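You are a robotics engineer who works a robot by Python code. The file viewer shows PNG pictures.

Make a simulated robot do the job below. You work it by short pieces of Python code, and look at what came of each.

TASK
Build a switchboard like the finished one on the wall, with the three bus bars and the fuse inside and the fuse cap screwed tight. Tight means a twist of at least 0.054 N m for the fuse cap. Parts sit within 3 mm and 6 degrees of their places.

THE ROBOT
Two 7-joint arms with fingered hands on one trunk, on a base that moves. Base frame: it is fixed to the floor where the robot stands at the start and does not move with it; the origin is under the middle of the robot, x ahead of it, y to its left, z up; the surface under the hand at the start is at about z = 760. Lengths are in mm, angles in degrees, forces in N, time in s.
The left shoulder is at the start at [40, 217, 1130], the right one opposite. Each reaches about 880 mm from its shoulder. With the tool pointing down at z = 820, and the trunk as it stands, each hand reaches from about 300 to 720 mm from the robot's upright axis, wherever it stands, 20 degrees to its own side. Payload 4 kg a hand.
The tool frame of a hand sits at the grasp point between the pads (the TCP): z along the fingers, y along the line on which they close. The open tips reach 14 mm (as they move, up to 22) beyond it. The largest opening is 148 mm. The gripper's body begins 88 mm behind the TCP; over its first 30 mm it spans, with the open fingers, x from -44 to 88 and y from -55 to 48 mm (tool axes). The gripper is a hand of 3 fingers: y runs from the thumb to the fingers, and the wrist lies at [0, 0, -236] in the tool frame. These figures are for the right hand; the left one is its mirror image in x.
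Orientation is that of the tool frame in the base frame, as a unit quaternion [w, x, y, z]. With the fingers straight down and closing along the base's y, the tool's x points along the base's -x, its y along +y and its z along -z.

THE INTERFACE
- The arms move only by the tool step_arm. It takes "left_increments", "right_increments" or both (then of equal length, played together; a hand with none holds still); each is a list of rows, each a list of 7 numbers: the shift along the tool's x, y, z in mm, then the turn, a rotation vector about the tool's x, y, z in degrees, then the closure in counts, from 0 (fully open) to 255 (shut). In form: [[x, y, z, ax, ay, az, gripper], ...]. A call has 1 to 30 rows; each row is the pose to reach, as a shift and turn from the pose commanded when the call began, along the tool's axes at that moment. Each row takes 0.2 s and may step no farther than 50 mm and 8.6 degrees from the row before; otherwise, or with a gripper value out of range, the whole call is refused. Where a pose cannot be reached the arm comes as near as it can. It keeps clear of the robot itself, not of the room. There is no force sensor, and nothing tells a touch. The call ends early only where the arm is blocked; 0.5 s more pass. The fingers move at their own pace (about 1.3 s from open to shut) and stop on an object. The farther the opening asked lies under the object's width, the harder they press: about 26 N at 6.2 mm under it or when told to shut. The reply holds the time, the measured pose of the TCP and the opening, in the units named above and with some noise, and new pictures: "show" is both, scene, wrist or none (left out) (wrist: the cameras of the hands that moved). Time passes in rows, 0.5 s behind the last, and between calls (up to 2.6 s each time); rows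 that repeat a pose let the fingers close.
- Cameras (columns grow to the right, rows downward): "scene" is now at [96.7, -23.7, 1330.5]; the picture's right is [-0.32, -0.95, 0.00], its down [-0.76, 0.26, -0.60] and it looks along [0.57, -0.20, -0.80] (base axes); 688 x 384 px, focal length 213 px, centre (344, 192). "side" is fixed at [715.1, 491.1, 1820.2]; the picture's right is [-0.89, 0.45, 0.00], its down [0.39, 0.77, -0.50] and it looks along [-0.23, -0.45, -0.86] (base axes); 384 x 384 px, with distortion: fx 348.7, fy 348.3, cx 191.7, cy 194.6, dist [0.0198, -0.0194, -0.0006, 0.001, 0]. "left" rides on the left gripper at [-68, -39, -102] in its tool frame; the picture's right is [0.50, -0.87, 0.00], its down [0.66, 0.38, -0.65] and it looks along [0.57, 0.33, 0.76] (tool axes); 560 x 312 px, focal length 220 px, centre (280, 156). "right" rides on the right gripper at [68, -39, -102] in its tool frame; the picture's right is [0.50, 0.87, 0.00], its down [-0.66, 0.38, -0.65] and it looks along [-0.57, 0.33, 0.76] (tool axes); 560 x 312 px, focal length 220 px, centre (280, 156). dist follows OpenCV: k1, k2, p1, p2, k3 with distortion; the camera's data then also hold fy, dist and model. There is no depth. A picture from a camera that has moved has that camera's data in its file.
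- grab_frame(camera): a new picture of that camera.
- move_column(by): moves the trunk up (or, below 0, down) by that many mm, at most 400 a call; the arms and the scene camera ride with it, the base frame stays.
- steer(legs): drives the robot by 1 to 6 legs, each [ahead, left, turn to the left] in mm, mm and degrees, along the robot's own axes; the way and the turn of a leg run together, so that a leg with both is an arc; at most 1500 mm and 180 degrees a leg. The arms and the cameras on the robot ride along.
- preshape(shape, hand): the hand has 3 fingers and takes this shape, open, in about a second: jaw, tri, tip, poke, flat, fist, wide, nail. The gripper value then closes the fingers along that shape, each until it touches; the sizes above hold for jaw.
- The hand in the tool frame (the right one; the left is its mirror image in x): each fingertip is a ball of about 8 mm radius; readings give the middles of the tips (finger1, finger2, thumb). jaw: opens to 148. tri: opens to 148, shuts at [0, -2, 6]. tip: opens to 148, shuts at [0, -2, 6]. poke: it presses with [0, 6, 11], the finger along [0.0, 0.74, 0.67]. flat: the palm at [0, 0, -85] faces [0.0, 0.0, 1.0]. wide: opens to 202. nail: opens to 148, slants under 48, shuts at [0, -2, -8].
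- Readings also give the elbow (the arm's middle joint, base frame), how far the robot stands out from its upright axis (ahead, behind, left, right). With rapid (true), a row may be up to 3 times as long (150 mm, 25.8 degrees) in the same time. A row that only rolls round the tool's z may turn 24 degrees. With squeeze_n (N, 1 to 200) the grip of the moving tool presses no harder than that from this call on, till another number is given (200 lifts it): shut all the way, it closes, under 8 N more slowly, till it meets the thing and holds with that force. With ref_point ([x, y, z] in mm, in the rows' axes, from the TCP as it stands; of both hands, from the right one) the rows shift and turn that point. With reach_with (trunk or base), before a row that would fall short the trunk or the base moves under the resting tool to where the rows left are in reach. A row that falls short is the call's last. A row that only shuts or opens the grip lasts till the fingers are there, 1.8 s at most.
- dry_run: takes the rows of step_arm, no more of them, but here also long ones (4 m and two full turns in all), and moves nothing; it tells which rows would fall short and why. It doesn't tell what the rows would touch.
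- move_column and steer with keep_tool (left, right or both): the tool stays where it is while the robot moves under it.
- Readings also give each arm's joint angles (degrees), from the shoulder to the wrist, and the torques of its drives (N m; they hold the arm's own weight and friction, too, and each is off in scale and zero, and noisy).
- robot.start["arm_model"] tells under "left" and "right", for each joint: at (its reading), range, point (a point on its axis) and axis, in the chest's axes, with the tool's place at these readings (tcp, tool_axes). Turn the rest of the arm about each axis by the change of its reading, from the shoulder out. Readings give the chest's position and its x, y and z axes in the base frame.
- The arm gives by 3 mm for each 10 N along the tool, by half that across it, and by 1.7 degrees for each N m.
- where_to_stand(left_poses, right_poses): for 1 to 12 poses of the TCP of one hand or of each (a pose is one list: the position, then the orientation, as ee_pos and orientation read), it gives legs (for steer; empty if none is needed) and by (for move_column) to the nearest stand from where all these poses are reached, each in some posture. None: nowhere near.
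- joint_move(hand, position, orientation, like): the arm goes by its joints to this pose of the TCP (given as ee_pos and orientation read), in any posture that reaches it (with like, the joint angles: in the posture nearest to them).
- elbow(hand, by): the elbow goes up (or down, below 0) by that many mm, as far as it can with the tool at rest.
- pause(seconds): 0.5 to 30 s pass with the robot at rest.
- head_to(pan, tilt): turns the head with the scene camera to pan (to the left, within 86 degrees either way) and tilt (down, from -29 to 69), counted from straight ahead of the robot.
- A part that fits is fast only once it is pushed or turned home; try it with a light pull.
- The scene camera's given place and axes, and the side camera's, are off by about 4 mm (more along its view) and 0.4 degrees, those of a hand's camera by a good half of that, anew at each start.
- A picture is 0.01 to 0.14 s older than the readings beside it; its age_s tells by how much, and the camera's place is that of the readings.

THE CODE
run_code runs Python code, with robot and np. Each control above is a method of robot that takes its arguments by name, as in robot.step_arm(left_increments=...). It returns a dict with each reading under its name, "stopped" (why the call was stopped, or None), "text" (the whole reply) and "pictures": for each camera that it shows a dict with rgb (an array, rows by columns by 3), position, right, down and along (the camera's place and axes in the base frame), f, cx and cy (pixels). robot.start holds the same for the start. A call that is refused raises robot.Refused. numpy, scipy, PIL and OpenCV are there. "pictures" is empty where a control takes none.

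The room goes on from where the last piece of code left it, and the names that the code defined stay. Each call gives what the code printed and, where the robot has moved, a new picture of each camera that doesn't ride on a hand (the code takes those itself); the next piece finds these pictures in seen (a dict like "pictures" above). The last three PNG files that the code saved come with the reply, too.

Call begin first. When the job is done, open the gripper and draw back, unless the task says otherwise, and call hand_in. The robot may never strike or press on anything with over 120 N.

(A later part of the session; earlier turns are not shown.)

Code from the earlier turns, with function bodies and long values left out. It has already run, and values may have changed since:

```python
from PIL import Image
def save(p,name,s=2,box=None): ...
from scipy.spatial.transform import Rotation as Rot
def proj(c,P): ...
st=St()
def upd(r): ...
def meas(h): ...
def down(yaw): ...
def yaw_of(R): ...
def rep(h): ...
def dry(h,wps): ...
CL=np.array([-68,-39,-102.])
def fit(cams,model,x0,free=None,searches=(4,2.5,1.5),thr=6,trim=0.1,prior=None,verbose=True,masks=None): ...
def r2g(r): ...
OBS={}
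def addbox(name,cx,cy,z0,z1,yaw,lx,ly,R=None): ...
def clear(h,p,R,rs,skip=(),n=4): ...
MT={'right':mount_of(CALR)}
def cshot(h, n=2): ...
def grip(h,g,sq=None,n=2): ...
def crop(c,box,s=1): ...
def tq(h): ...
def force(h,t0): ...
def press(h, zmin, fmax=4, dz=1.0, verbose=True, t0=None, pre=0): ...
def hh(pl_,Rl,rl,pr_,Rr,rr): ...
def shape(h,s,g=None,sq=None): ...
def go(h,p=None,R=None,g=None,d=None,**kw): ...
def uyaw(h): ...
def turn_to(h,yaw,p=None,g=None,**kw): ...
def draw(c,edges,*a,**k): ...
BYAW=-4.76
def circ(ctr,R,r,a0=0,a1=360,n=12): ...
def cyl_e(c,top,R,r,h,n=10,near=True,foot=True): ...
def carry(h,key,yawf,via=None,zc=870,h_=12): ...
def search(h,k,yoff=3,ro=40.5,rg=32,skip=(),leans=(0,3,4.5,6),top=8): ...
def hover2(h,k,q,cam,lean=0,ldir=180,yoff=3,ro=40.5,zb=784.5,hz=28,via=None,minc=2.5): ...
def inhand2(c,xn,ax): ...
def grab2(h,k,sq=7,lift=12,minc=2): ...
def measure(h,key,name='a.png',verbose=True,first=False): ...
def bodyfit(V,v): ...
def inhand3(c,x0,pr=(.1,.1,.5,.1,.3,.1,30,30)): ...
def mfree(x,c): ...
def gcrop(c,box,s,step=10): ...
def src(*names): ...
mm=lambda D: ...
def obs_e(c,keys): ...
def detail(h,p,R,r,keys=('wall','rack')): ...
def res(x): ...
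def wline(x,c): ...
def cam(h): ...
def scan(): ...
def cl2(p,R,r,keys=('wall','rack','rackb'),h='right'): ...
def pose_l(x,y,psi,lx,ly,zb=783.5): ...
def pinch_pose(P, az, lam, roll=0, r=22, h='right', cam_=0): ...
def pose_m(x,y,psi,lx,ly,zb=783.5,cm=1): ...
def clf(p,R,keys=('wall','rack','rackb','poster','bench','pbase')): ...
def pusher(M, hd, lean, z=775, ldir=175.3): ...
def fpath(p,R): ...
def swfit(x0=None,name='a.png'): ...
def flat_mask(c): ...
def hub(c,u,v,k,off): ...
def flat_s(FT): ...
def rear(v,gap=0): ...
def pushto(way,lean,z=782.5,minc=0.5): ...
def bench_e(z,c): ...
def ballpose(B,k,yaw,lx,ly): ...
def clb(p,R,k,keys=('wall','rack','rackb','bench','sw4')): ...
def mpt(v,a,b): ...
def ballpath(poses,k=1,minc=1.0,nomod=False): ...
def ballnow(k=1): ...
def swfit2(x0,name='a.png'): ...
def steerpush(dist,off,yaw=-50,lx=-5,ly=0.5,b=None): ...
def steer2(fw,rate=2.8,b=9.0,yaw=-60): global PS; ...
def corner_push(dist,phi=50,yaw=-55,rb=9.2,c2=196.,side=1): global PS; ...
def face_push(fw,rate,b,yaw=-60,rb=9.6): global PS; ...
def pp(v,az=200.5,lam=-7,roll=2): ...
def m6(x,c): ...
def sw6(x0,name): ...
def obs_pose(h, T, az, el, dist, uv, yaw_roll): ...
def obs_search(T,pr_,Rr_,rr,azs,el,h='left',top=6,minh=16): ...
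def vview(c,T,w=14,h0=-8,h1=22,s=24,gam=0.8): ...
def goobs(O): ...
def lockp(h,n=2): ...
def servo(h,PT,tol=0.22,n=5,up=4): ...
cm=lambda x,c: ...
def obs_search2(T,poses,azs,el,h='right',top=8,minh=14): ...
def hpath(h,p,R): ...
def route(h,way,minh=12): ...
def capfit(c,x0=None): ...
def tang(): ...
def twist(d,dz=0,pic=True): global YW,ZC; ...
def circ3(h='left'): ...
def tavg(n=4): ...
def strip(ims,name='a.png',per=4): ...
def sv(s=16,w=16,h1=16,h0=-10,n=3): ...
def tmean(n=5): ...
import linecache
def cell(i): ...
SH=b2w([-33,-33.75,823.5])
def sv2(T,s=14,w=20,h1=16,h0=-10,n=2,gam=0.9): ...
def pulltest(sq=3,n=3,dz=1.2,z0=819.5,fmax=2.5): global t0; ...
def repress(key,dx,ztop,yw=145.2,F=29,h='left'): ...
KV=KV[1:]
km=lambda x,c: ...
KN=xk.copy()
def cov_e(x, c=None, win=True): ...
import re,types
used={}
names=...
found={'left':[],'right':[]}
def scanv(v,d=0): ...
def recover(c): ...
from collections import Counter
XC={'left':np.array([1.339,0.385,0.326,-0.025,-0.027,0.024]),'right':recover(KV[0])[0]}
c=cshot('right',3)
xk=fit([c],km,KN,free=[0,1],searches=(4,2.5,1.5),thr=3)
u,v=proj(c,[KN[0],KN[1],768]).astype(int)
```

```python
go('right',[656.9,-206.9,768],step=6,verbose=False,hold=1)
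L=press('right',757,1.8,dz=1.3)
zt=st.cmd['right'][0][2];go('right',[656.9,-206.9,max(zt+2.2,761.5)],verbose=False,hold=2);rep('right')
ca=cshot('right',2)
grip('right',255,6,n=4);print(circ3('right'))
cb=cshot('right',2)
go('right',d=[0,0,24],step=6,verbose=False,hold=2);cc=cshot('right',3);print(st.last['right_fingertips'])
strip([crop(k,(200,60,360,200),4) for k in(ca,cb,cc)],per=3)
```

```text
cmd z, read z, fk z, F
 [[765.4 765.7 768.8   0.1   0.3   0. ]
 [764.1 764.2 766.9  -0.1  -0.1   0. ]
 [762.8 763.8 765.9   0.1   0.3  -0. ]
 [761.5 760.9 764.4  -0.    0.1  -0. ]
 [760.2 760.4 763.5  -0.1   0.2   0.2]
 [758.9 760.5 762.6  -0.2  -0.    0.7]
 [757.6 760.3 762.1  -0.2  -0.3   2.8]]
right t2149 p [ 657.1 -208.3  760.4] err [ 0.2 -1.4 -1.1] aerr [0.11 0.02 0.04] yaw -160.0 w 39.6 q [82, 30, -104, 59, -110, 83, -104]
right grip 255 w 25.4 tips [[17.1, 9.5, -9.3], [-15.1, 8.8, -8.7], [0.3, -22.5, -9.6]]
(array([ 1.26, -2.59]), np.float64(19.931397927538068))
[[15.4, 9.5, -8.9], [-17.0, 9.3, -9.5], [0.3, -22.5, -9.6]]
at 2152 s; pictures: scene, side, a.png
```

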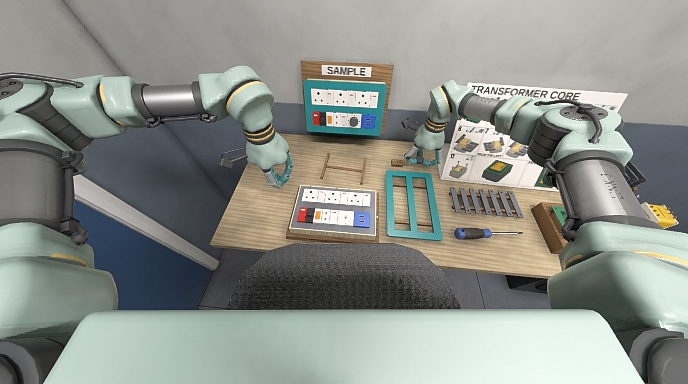

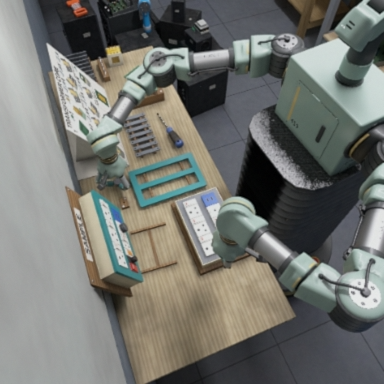

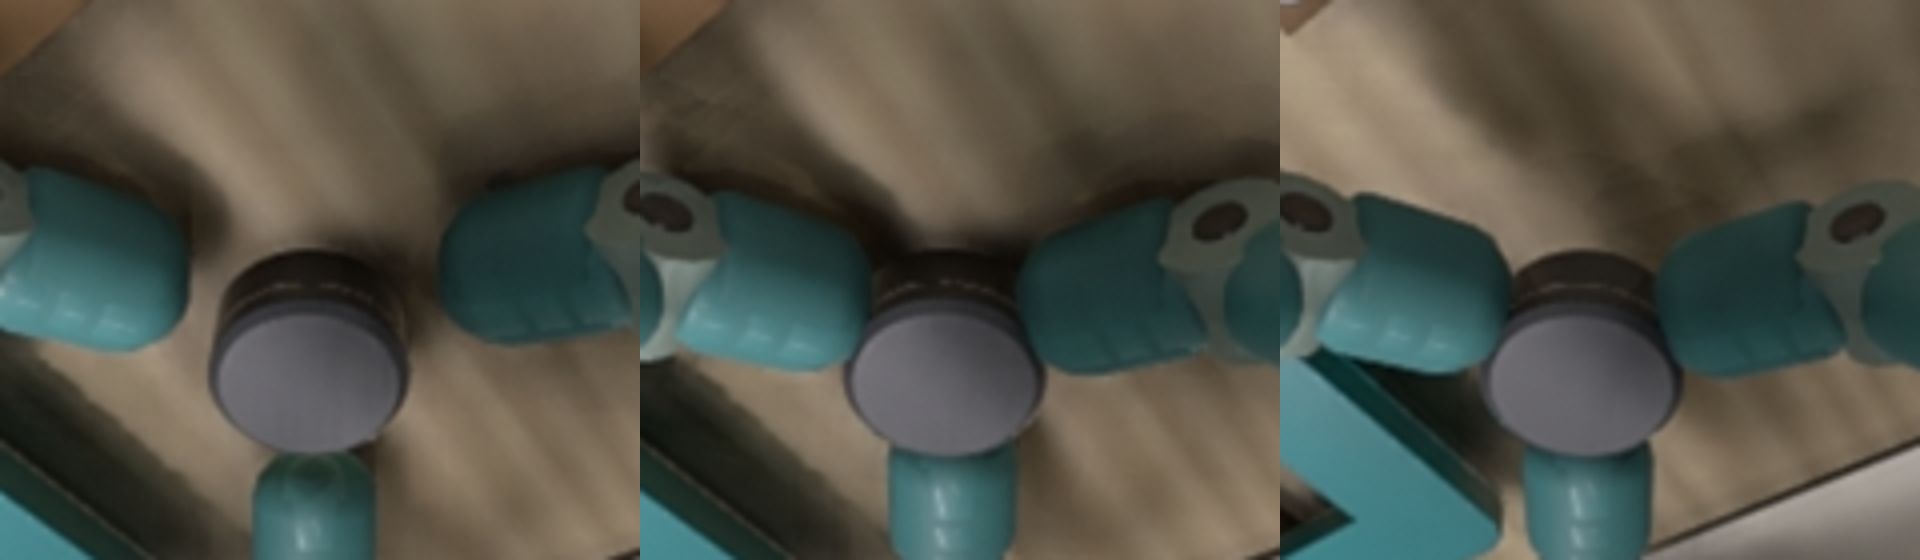

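```python
OBS.pop('knob')
go('right',[KN[0]-20,KN[1]+10,850],verbose=False)
route('right',[(np.array([560,-150,890.]),down(200))])
turn_to('right',115,[470,-60,890],verbose=False)
print(dry('right',[(np.array([SH[0],SH[1],880]),down(115)),(np.array([SH[0],SH[1],812]),down(115))])[:40])
pr_=np.array([SH[0],SH[1],826.]);Rr_=down(115)
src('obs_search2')
O_=obs_search(SH,pr_,Rr_,22,(75,85,95),12,top=8)
```

```text
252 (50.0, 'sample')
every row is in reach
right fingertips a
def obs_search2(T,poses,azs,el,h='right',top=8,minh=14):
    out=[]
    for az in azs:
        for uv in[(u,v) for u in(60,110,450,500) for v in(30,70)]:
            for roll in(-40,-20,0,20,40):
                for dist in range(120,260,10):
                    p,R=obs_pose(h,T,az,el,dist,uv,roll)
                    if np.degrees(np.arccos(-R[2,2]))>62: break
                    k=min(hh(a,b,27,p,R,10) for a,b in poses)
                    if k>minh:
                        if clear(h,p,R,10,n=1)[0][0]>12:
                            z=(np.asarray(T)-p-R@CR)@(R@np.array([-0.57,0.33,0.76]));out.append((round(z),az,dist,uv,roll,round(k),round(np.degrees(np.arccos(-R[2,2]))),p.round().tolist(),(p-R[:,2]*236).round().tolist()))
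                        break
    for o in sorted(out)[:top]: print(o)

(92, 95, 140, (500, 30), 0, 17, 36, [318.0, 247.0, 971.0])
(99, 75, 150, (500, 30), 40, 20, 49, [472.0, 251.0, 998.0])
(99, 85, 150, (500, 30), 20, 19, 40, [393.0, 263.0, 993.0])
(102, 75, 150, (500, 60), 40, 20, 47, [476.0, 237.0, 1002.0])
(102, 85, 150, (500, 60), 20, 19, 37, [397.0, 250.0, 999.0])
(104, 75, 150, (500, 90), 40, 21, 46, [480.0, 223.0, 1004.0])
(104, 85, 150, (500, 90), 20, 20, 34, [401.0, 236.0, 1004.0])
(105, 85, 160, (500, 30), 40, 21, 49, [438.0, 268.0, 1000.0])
at 2158 s; pictures: scene, side
```

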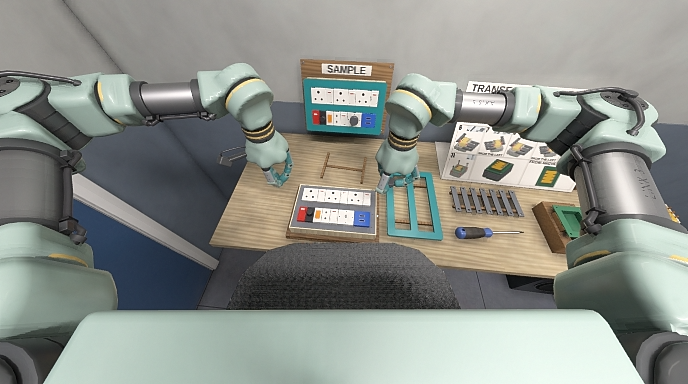

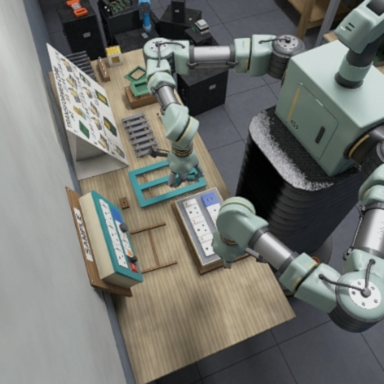

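```python
OL=obs_pose('left',SH,85,12,158,(490,50),20)
print(OL[0],yaw_of(OL[1]),OL[0]+OL[1]@CL,clear('left',*OL,10),hh(*OL,10,pr_,Rr_,34),hh(*OL,10,pr_+[0,0,50],Rr_,34))
print(dry('left',[(OL[0]+[0,45,40],OL[1]),OL])[:300]);print(uyaw('left'))
```

```text
[329.66 131.98 814.27] 54.73180192112614 [424.98 207.41 856.35] [(22.1, 'boxtop'), (27.3, 'p12'), (27.4, 'p13'), (29.1, 'r12')] 22.252912837281322 38.446009445231496
every row is in reach
left fingertips at the last pose, as now bent (base frame): [[327.0, 133.0, 806.0], [322.0, 127.0, 812.0], [332.0, 125.0, 810.0]]
150.0
at 2158 s; pictures: scene, side
```

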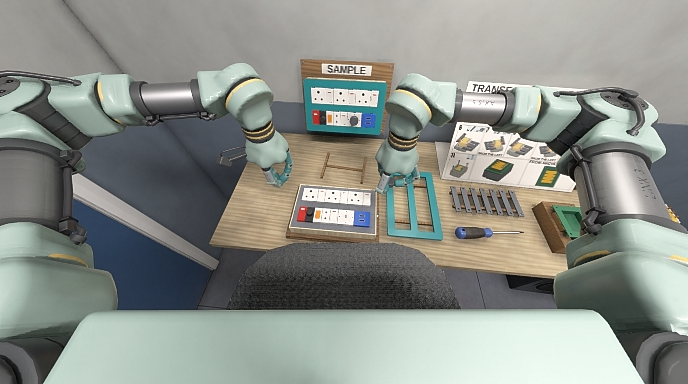

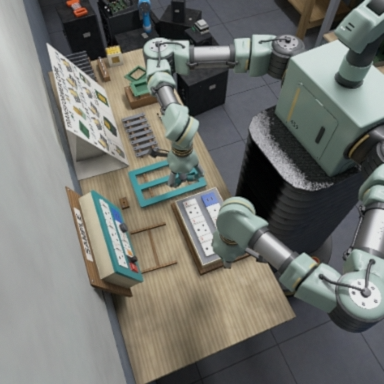

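```python
turn_to('left',70,[420,220,900],verbose=False)
route('left',[(OL[0]+[15,40,55],OL[1]),(OL[0]+[0,8,15],OL[1]),OL]);rep('left')
route('right',[(np.array([SH[0],SH[1],880]),down(115)),(np.array([SH[0],SH[1],850]),down(115))]);go('right',hold=2,verbose=False)
cl_=cshot('left',3);cr_=cshot('right',3)
vview(cl_,[SH[0],SH[1],814.3],w=30,h0=-8,h1=56,s=14,gam=0.8).save('a.png')
save(cr_,'b.png',5,box=(180,40,380,200))
Image.fromarray(cl_['rgb']).resize((1120,624),Image.BICUBIC).save('c.png')
```

```text
159 (55.1, 'capon')
159 (34.6, 'boxtop')
159 (22.7, 'boxtop')
left t2165 p [328.7 131.5 814.5] err [-0.96 -0.48  0.23] aerr [ 0.08 -0.15  0.25] yaw 55.0 w 0.3 q [72, 49, -98, 128, -101, 60, 16]
42 (42.0, 'shaft')
30 (14.8, 'shaft')
at 2169 s; pictures: scene, side, a.png, b.png, c.png
```

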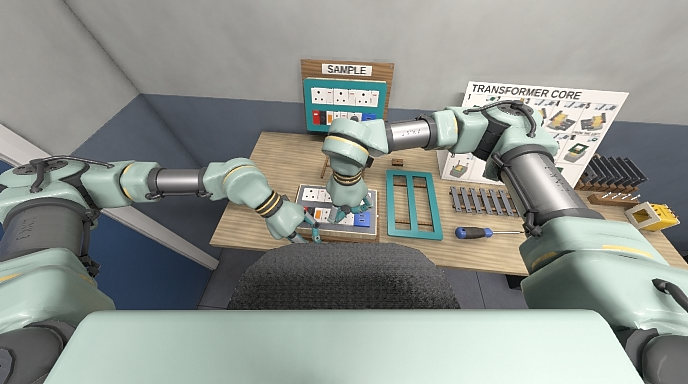

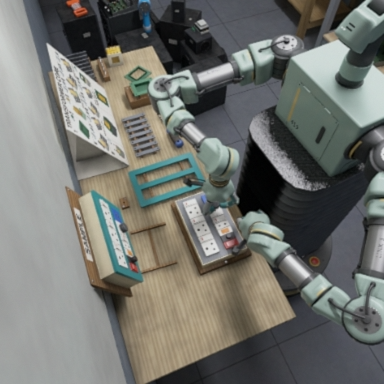

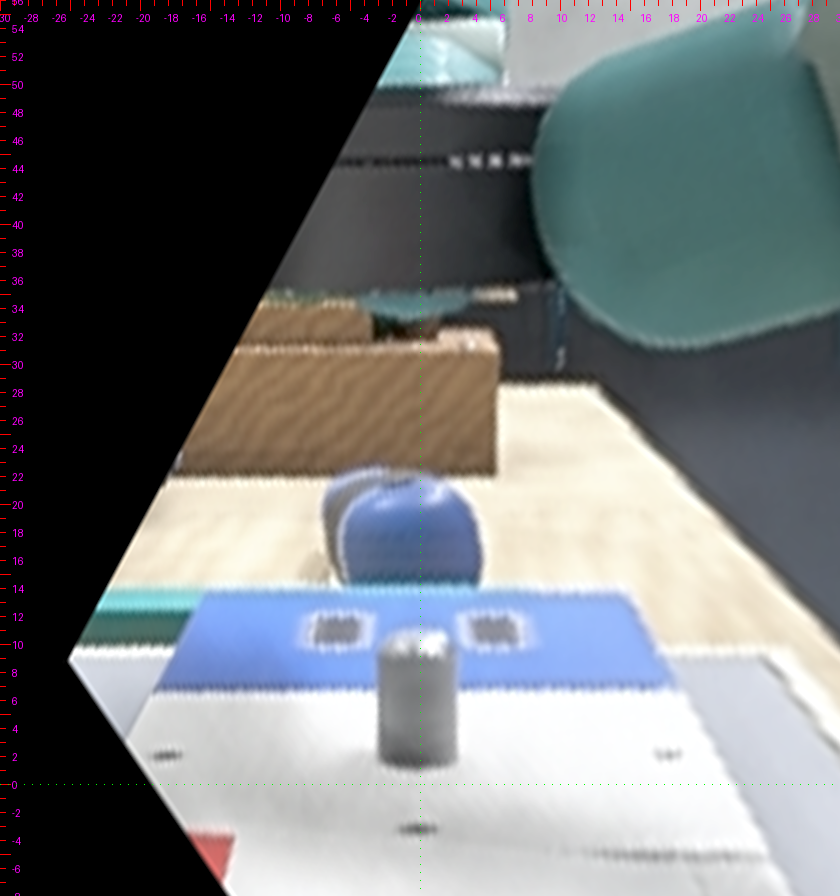

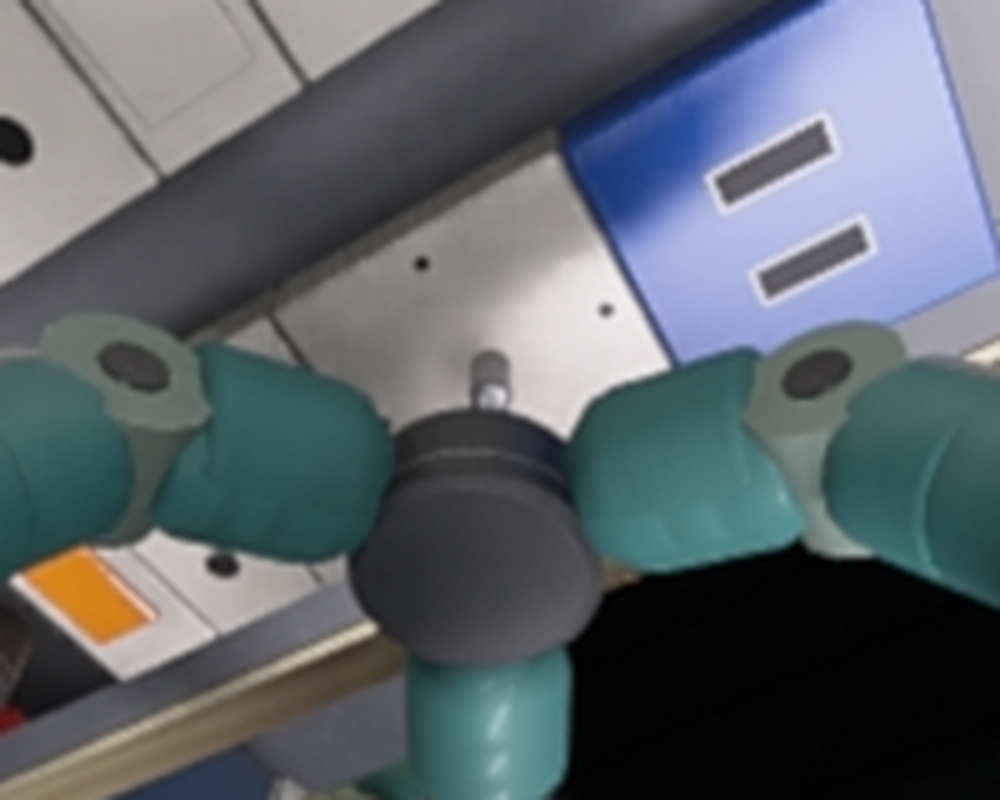

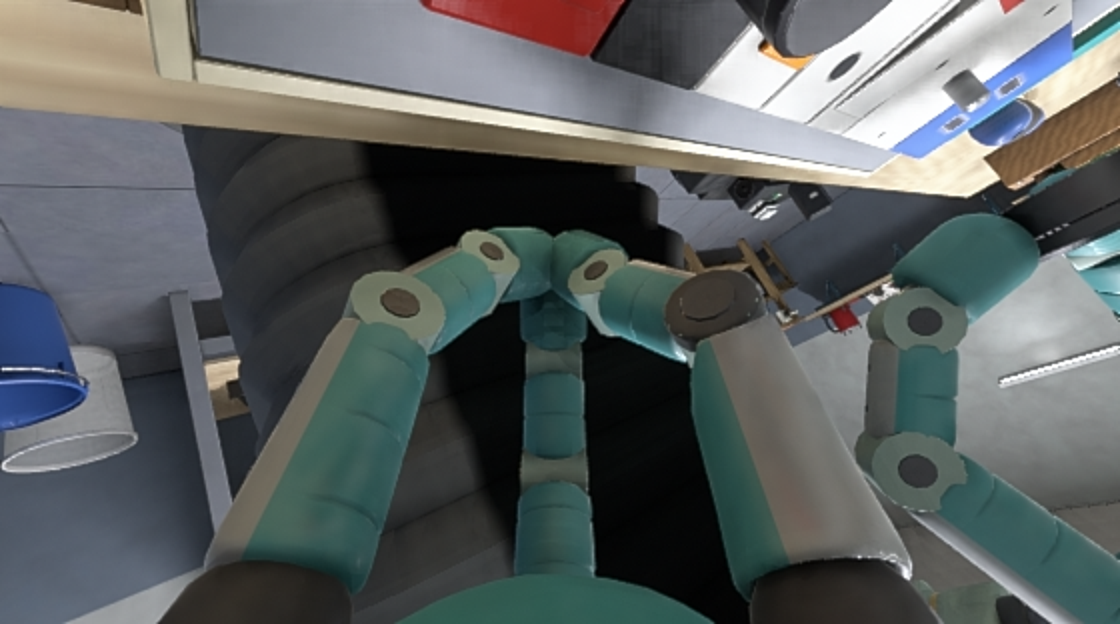

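```python
def knob_in(c,h=13.0):
    p,R=c['tcp'];m=lambda x,c:cyl_e(c,np.array(x[:3]),np.eye(3),x[3],11,n=14,near=False)
    return m,p
c=cshot('right',4);c['mask']=None
p,R=c['tcp']
# top face outline, far side, and near foot
def ktop(x,c):
    cl=c['position']-x[:3];a=np.degrees(np.arctan2(cl[1],cl[0]))
    return circ(np.array(x[:3]),np.eye(3),x[3],a+80,a+280,10)+circ(np.array(x[:3])-[0,0,11],np.eye(3),x[3],a-35,a+35,4)
for cc_,nm in((ca,'before grip'),(cc,'lifted'),(c,'now')):
    k=dict(cc_);k['mask']=None;p,R=k['tcp']
    for fr in([0,1],[0,1,2]):
        x=fit([k],ktop,np.r_[p+[0,0,10.0],14.0],free=fr,searches=(4,2.5,1.5),thr=3,verbose=False);print(nm,fr,R.T@(x[:3]-p),fit.n,fit.mad,fit.inl)
draw(k,ktop(x,k),8,box=(230,100,330,190),pts=fit.pts[0]).save('a.png')
c=lockp('right',3);print(c['hold'][0],np.degrees(Rot.from_matrix(c['hold'][1]@down(115).T).as_rotvec()),st.cmd['right'][0])
sm=lambda x,c:cyl_e(c,np.array(x[:3]),np.eye(3),x[3],8,n=10,near=False)
c['mask']=None;xs=fit([c],sm,np.r_[SH[0],SH[1],822.3,2.9],free=[0,1],searches=(2.5,1.5),thr=3);print(SH)
u,v=proj(c,SH).astype(int);draw(c,sm(xs,c),16,box=(u-25,v-25,u+25,v+20),pts=fit.pts[0]).save('b.png')
```

```text
before grip [0, 1] [  0.22  -0.82 -10.  ] 44 0.3106324354021452 0.9090909090909091
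before grip [0, 1, 2] [  0.98  -1.12 -11.09] 45 0.18927489722856924 0.9111111111111111
lifted [0, 1] [ -0.52  -1.22 -10.  ] 40 0.40796447556846593 0.75
lifted [0, 1, 2] [  0.82  -1.95 -11.65] 42 0.14760043517522725 0.9761904761904762
now [0, 1] [  0.08  -2.16 -10.  ] 36 0.3179337866017854 0.7777777777777778
now [0, 1, 2] [  1.42  -2.52 -11.98] 43 0.2341880788216076 0.8837209302325582
[410.84  53.51 850.53] [ 0.09 -0.14  0.28] [411.51  53.45 850.  ]
fit [412.43  52.72 822.3    2.9 ] n 6 mad 0.06 inl 1.00
[411.51  53.45 823.5 ]
at 2169 s; pictures: a.png, b.png
```

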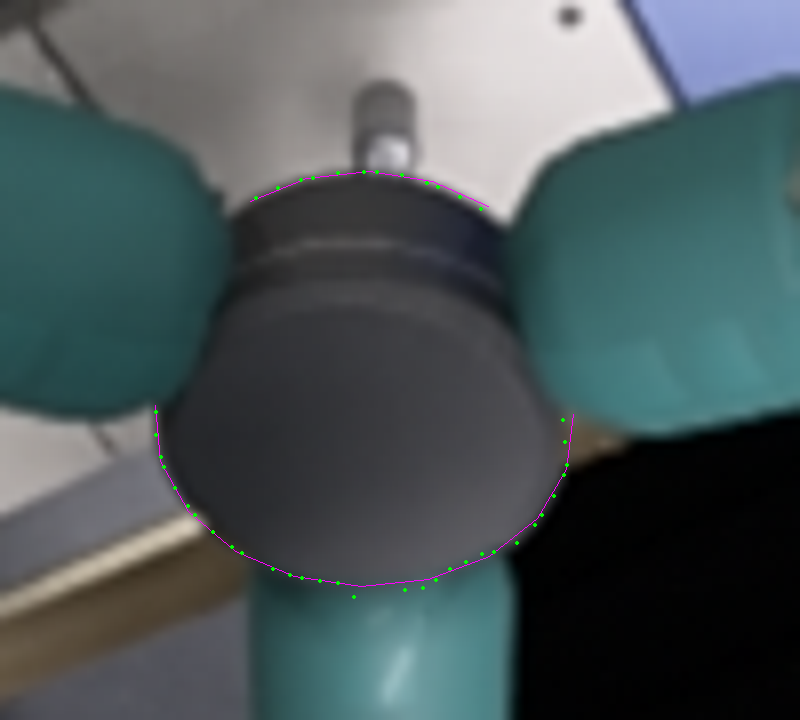

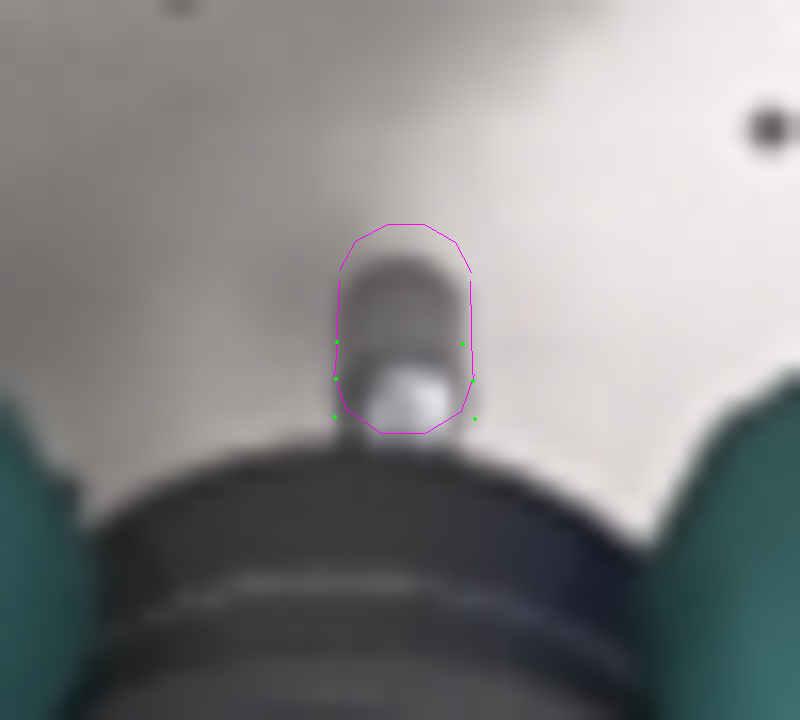

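```python
KOFF=np.array([0.8,-2.3,0]);R=down(115);PT=SH-R@KOFF;PT[2]=829;print(PT)
go('right',PT+[0.5,0,0],step=8,verbose=False,hold=2)
c=servo('right',PT,tol=0.25)
def kin(c):
    k=dict(c);k['mask']=None;p,R=c['hold'] if 'hold' in c else c['tcp']
    x=fit([k],ktop,np.r_[p+R@[0.8,-2.3,-11.7],14.0],free=[0,1,2],searches=(3,2,1.5),thr=3,verbose=False);print('knob',x[:3],'in hand',R.T@(x[:3]-p),fit.n,round(fit.mad,2));return x
xk=kin(c)
def lv(s=16,w=22,h1=32,n=3): return vview(cshot('left',n),[SH[0],SH[1],814.3],w=w,h0=-4,h1=h1,s=s,gam=0.7)
lv(s=22).save('a.png');save(c,'b.png',6,box=(210,80,350,200))
```

```text
[409.09  53.21 829.  ]
err [-0.02  0.41 -0.15]
err [-0.81 -0.35 -0.37]
err [-0.34  0.34 -0.59]
err [ 0.25 -0.15 -1.14]
err [ 0.42 -0.48 -0.99]
err [-0.79  0.62 -0.77]
knob [412.66  52.69 841.45] in hand [  1.07  -2.57 -11.68] 41 0.23
at 2176 s; pictures: scene, side, a.png, b.png
```

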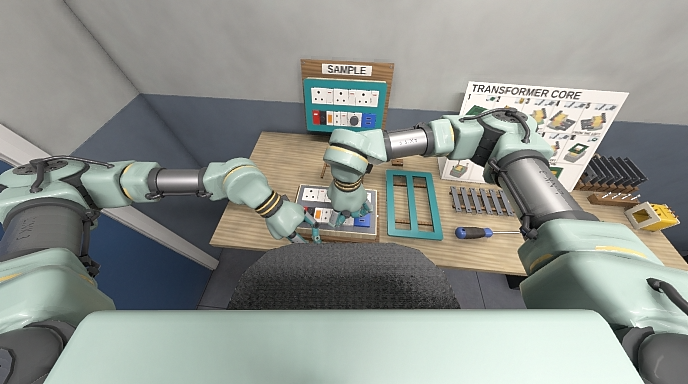

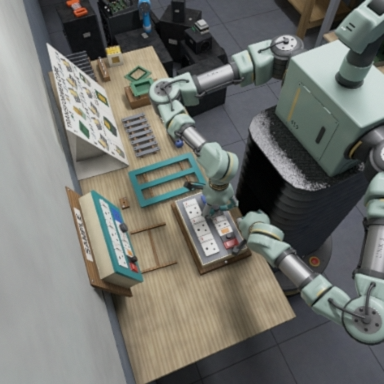

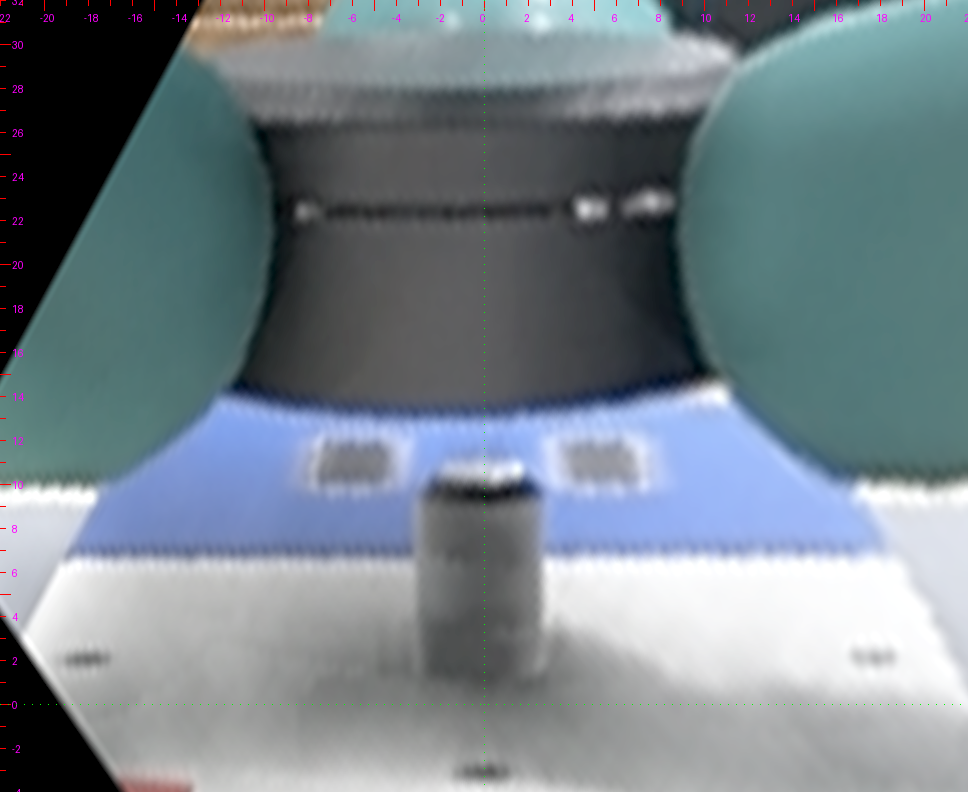

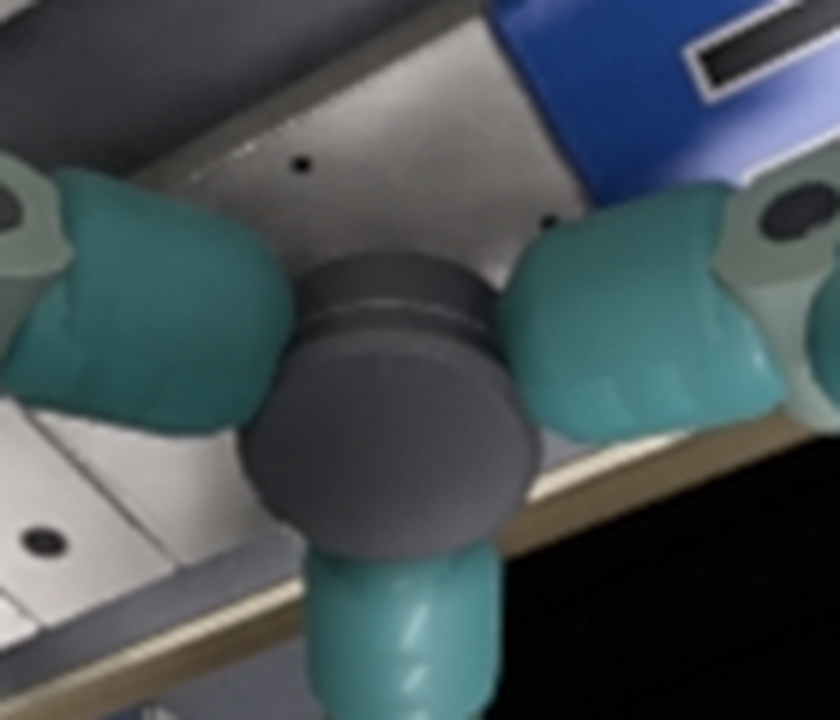

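```python
go('right',d=[-0.6,0.45,-3.2],step=2,verbose=False,hold=2)
c=lockp('right',2);print(PT-c['hold'][0]);xk=kin(c);IM=[lv(s=12,n=2)]
t0=tmean_r=np.mean([(upd(robot.pause(seconds=0.5)),tq('right'))[1] for i in range(3)],0)
for k in range(5):
    go('right',d=[0,0,-1.3],verbose=False,hold=1);F=force('right',t0);print(st.cmd['right'][0].round(1),meas('right')[0],F.round(1));IM.append(lv(s=12,n=2))
    if F[2]>2: break
strip(IM,per=3)
```

```text
[ 0.09 -0.63  2.59]
knob [411.8   54.01 838.05] in hand [  1.02  -2.62 -11.64] 41 0.23
[408.7  53.5 824.5] [409.5  52.5 825.1] [-0.3 -0.4  1.2]
[408.7  53.5 823.2] [409.4  52.3 824.2] [ 0.7 -0.1  0.7]
[408.7  53.5 821.9] [409.8  51.9 822.3] [0.3 0.3 2.3]
at 2180 s; pictures: scene, side, a.png
```

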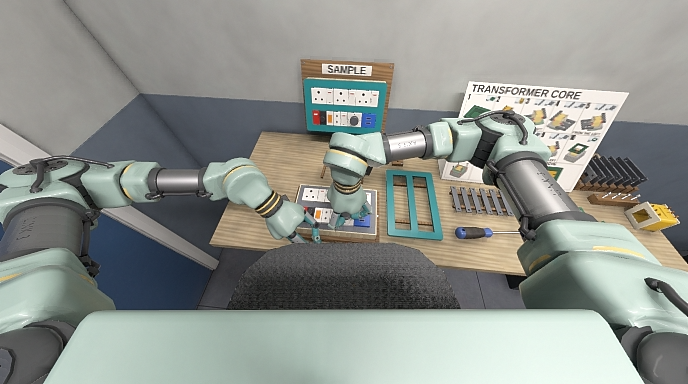

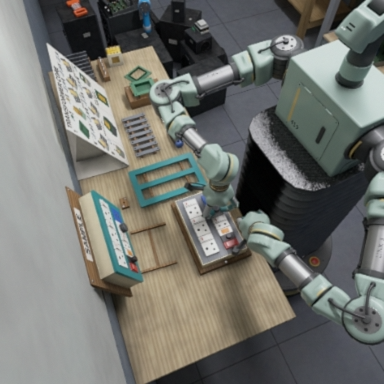

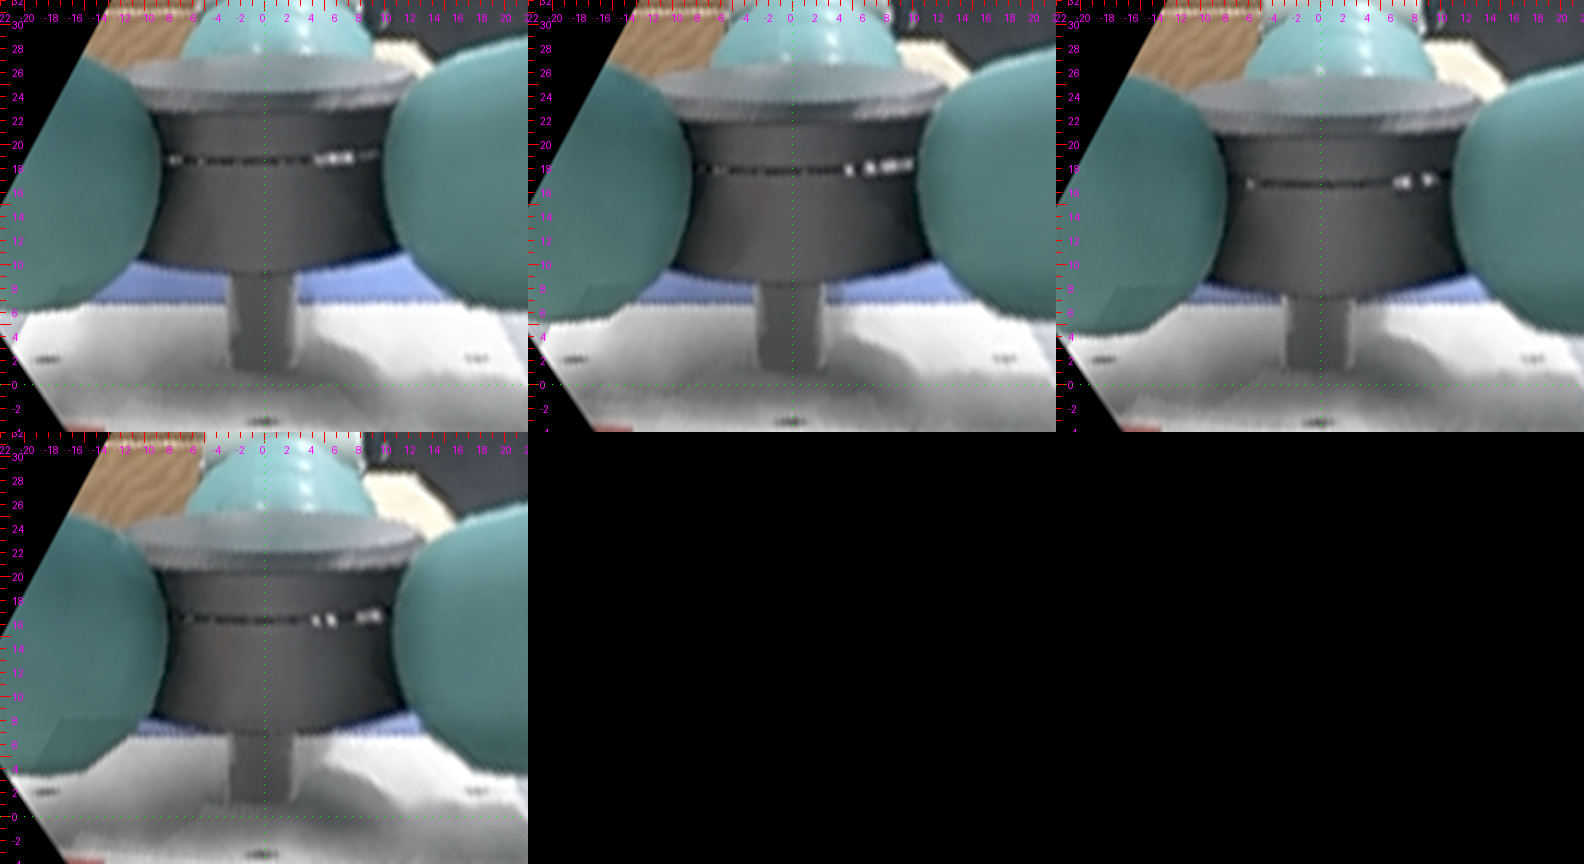

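```python
go('right',d=[0,0,0.8],verbose=False,hold=1)
c=lockp('right',3);xk=kin(c);print(xk[:3]-SH,force('right',t0))
e=c['position']-SH;e[2]=0;e/=np.linalg.norm(e);lat=np.cross([0,0,1],e);print('lat dir',lat,'off',(xk[:3]-SH)@lat)
IM=[lv(s=16,n=3)]
go('right',d=[1.0,0,0],verbose=False,hold=2);print(force('right',t0))
c=lockp('right',3);xk=kin(c);print(xk[:3]-SH,'lat off',(xk[:3]-SH)@lat);IM.append(lv(s=16,n=3));strip(IM,per=2)
```

```text
knob [411.14  53.39 836.04] in hand [  0.96  -2.45 -12.58] 43 0.33
[-0.37 -0.06 12.54] [0.7  0.31 1.16]
lat dir [ 0.6  0.8 -0. ] off -0.27066377592869806
[-0.08  0.08 -0.38]
knob [412.07  53.09 835.72] in hand [  1.06  -2.42 -12.58] 41 0.19
[ 0.56 -0.37 12.22] lat off 0.041466111921905184
at 2182 s; pictures: scene, side, a.png
```

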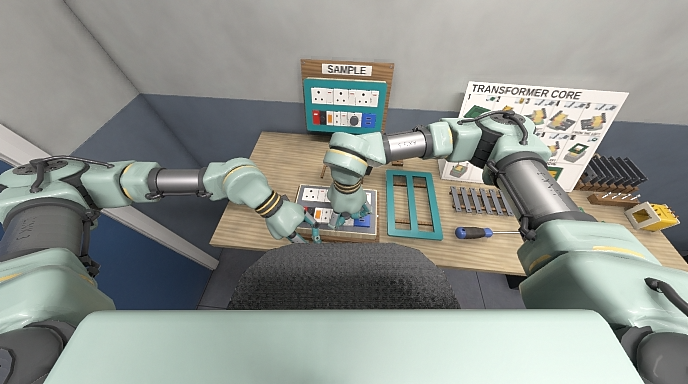

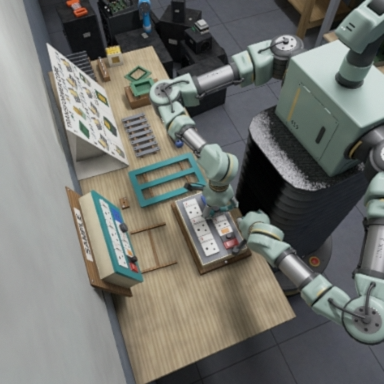

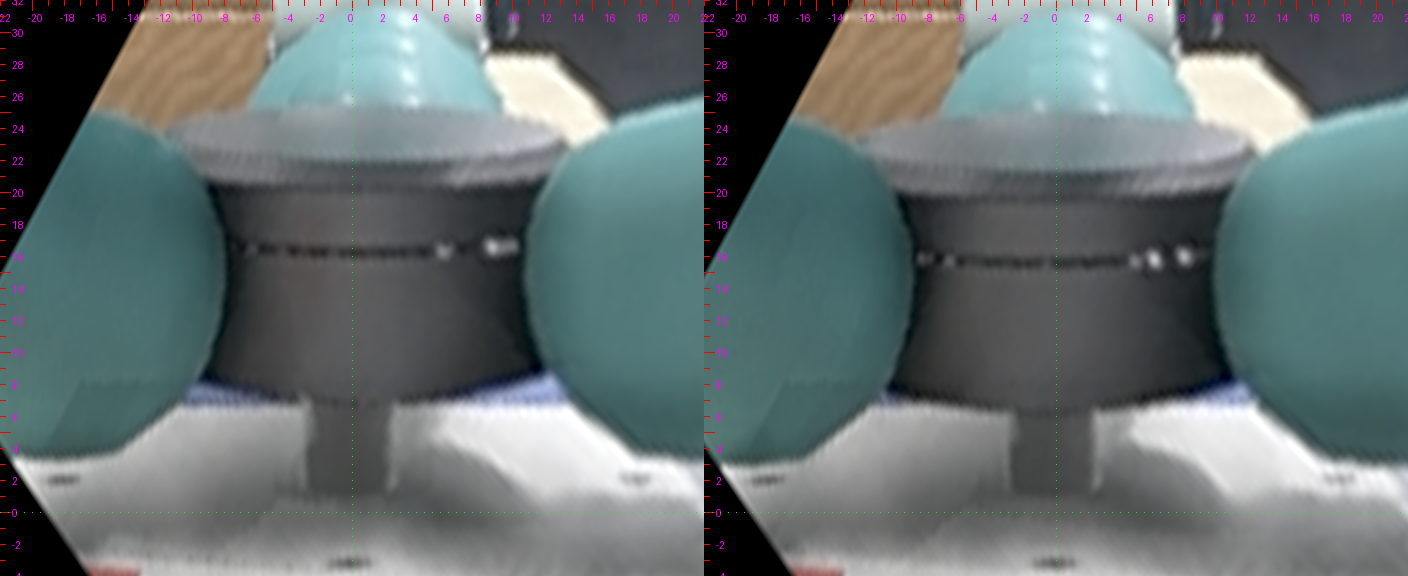

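```python
IM=[]
for k in range(8):
    go('right',d=[0,0,-1.2],verbose=False,hold=1);F=force('right',t0);print(st.cmd['right'][0].round(1),meas('right')[0],F.round(1));IM.append(lv(s=11,n=2))
    if F[2]>3: break
strip(IM,per=4)
```

```text
[409.7  53.5 821.5] [410.   53.2 822.7] [-0.3 -1.7  1.8]
[409.7  53.5 820.3] [409.8  52.1 821. ] [-0.2 -0.5  1.1]
[409.7  53.5 819.1] [411.   52.3 820. ] [-0.3 -0.3  1.3]
[409.7  53.5 817.9] [411.4  52.7 818.7] [-0.2 -2.2  1.8]
[409.7  53.5 816.7] [409.8  51.7 816.9] [ 0.2 -0.9  1.1]
[409.7  53.5 815.5] [409.5  52.6 815.7] [-0.  -0.4  2. ]
[409.7  53.5 814.3] [409.4  53.3 814.7] [ 0.1 -1.8  2.7]
[409.7  53.5 813.1] [409.3  53.3 814.2] [-0.4  0.3  3.4]
at 2186 s; pictures: scene, side, a.png
```

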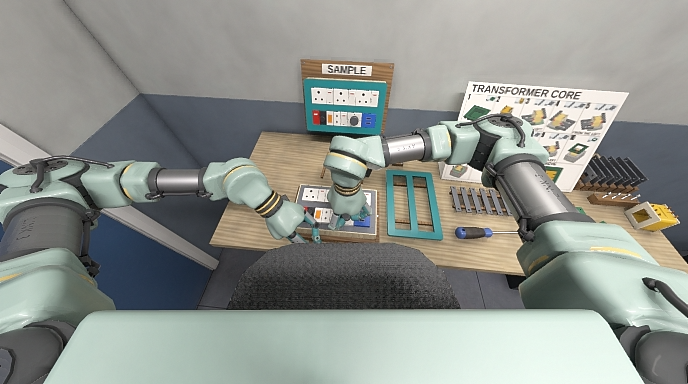

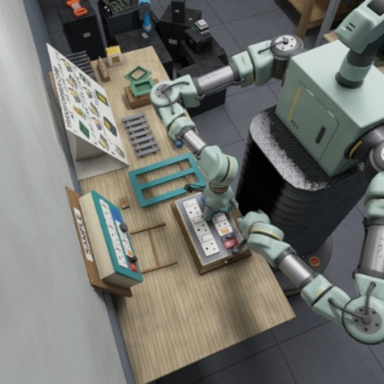

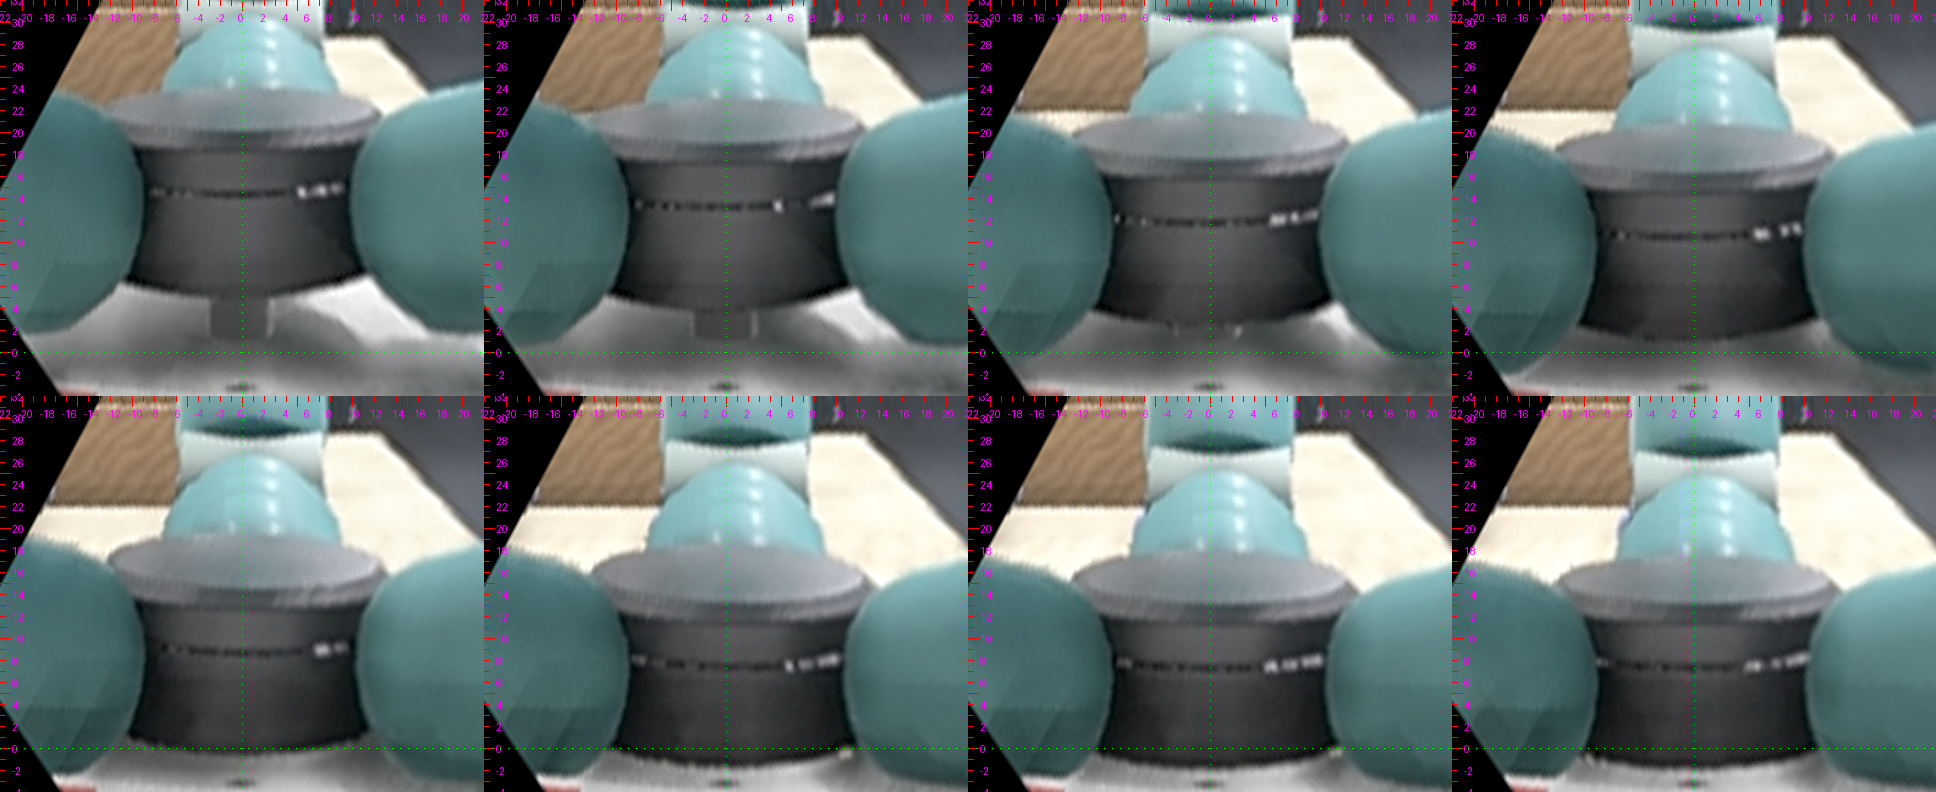

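```python
go('right',d=[0,0,2],verbose=False,hold=1)
grip('right',r2g(29),None,n=3)
go('right',d=[0,0,30],step=8,verbose=False);IM=[lv(s=14,n=2)]
go('right',[SH[0]+20,SH[1]-70,900],verbose=False)
print(hh(*st.cmd['left'],10,*st.cmd['right'],82),clear('right',*st.cmd['right'],82))
shape('right','tip');grip('right',255,200,n=3)
go('right',[SH[0],SH[1],865],verbose=False);go('right',[SH[0],SH[1],849],step=8,verbose=False)
L=press('right',820,29,dz=2);IM.append(lv(s=14,n=2))
go('right',[SH[0],SH[1],865],step=8,verbose=False);IM.append(lv(s=14,n=2));strip(IM,per=3)
```

```text
right grip 182.63513513513513 w 41.0 tips [[25.6, 14.0, -7.6], [-24.8, 14.4, -7.9], [0.2, -28.1, -7.9]]
87.35809886178497 [(71.9, 'p04'), (72.2, 'r05'), (73.9, 'p05'), (74.6, 'p16')]
right grip 255 w 0.0 tips [[5.3, 2.9, 6.0], [-5.8, 2.7, 6.2], [-0.3, -7.3, 5.8]]
cmd z, read z, fk z, F
 [[845.  845.6 848.8  -0.2  -0.3   1.2]
 [843.  845.3 848.9   0.1  -0.5   2.9]
 [841.  845.2 848.9  -0.8  -1.7   7.9]
 [839.  844.9 848.1  -1.4  -2.1  14.6]
 [837.  844.9 848.1  -2.   -2.4  17. ]
 [835.  844.8 848.8  -2.1  -3.2  22.4]
 [833.  844.7 848.3  -2.5  -3.7  26.8]
 [831.  844.6 846.6  -2.9  -4.5  31.5]]
at 2205 s; pictures: scene, side, a.png
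```

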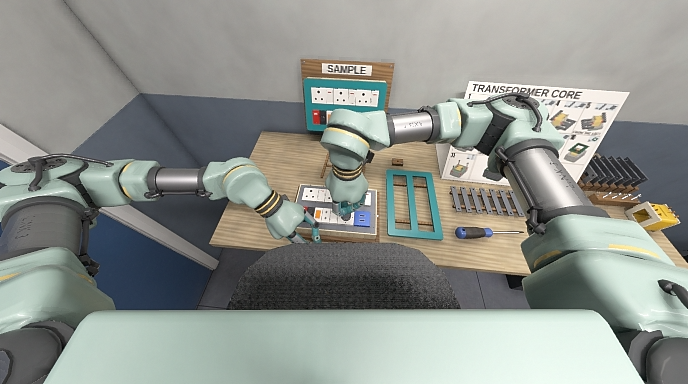

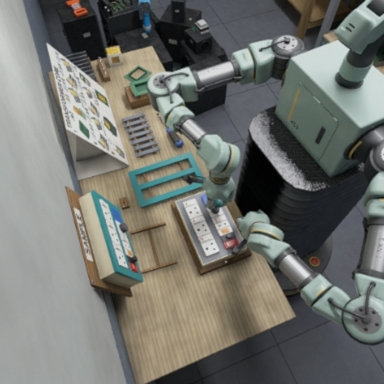

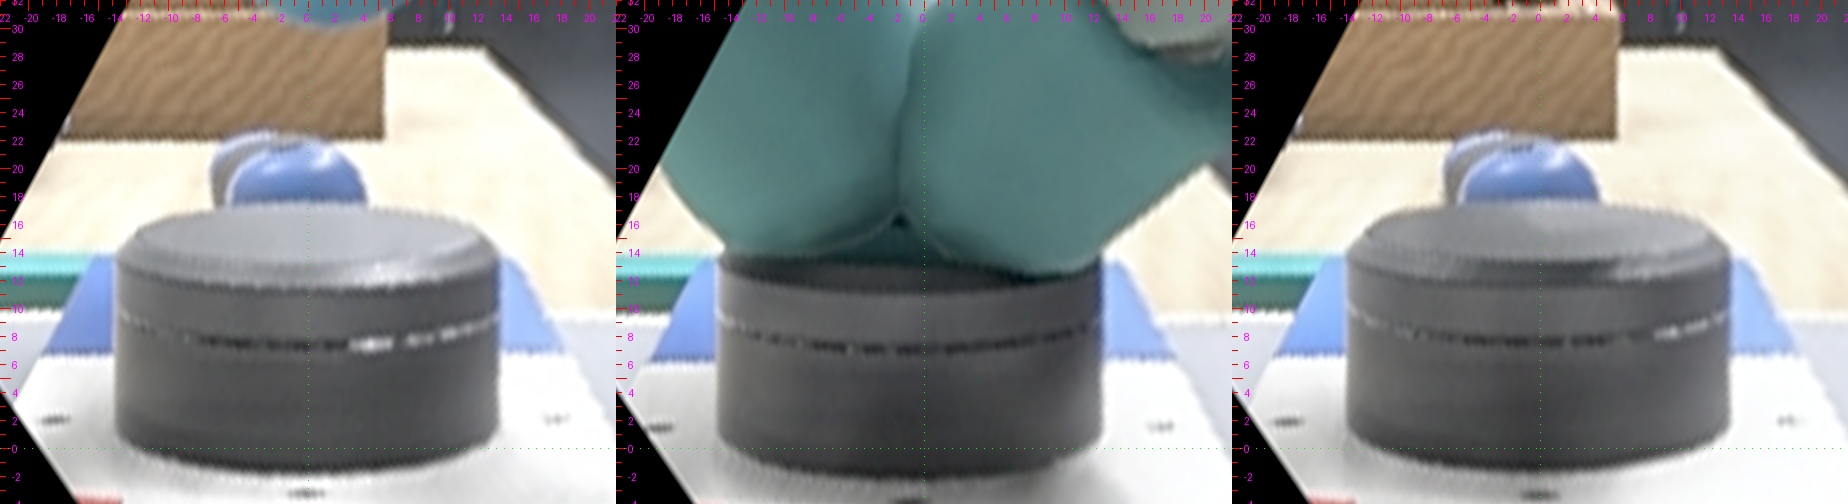

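```python
addbox('knobon',SH[0],SH[1],814,828.2,BYAW,25,25);OBS.pop('shaft',None)
grip('right',r2g(28),3,n=3)
go('right',[SH[0],SH[1],845],step=8,verbose=False);go('right',[SH[0],SH[1],832.3],step=4,verbose=False,hold=2);rep('right')
t0=np.mean([(upd(robot.pause(seconds=0.5)),tq('right'))[1] for i in range(3)],0)
grip('right',255,3,n=4);print(force('right',t0));IM=[lv(s=12,n=2)]
for k in range(3):
    go('right',d=[0,0,1.0],verbose=False,hold=2);F=force('right',t0);print(st.cmd['right'][0].round(1),meas('right')[0],F.round(1));IM.append(lv(s=12,n=2))
    if F[2]<-2: break
grip('right',r2g(28),None,n=3);go('right',[SH[0],SH[1],865],step=8,verbose=False);IM.append(lv(s=12,n=2));strip(IM,per=3)
```

```text
right grip 186.0810810810811 w 39.3 tips [[24.2, 14.1, 6.0], [-23.8, 14.0, 6.5], [-0.6, -27.6, 5.6]]
right t2209 p [411.2  53.2 832.7] err [-0.31 -0.25  0.4 ] aerr [ 0.25 -0.03  0.16] yaw 115.2 w 39.3 q [81, 16, -93, 117, -135, 108, 43]
right grip 255 w 23.8 tips [[18.3, 10.0, 6.2], [-17.1, 10.5, 6.0], [-0.2, -20.5, 6.4]]
[-0.06  0.41  0.42]
[411.5  53.5 833.3] [411.   53.3 833. ] [-0.2  0.9 -1.3]
[411.5  53.5 834.3] [411.4  52.9 834.7] [-0.3  0.2 -2. ]
right grip 186.0810810810811 w 39.2 tips [[23.5, 14.8, 6.3], [-24.4, 13.8, 6.2], [-0.5, -27.3, 5.5]]
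at 2217 s; pictures: scene, side, a.png
```

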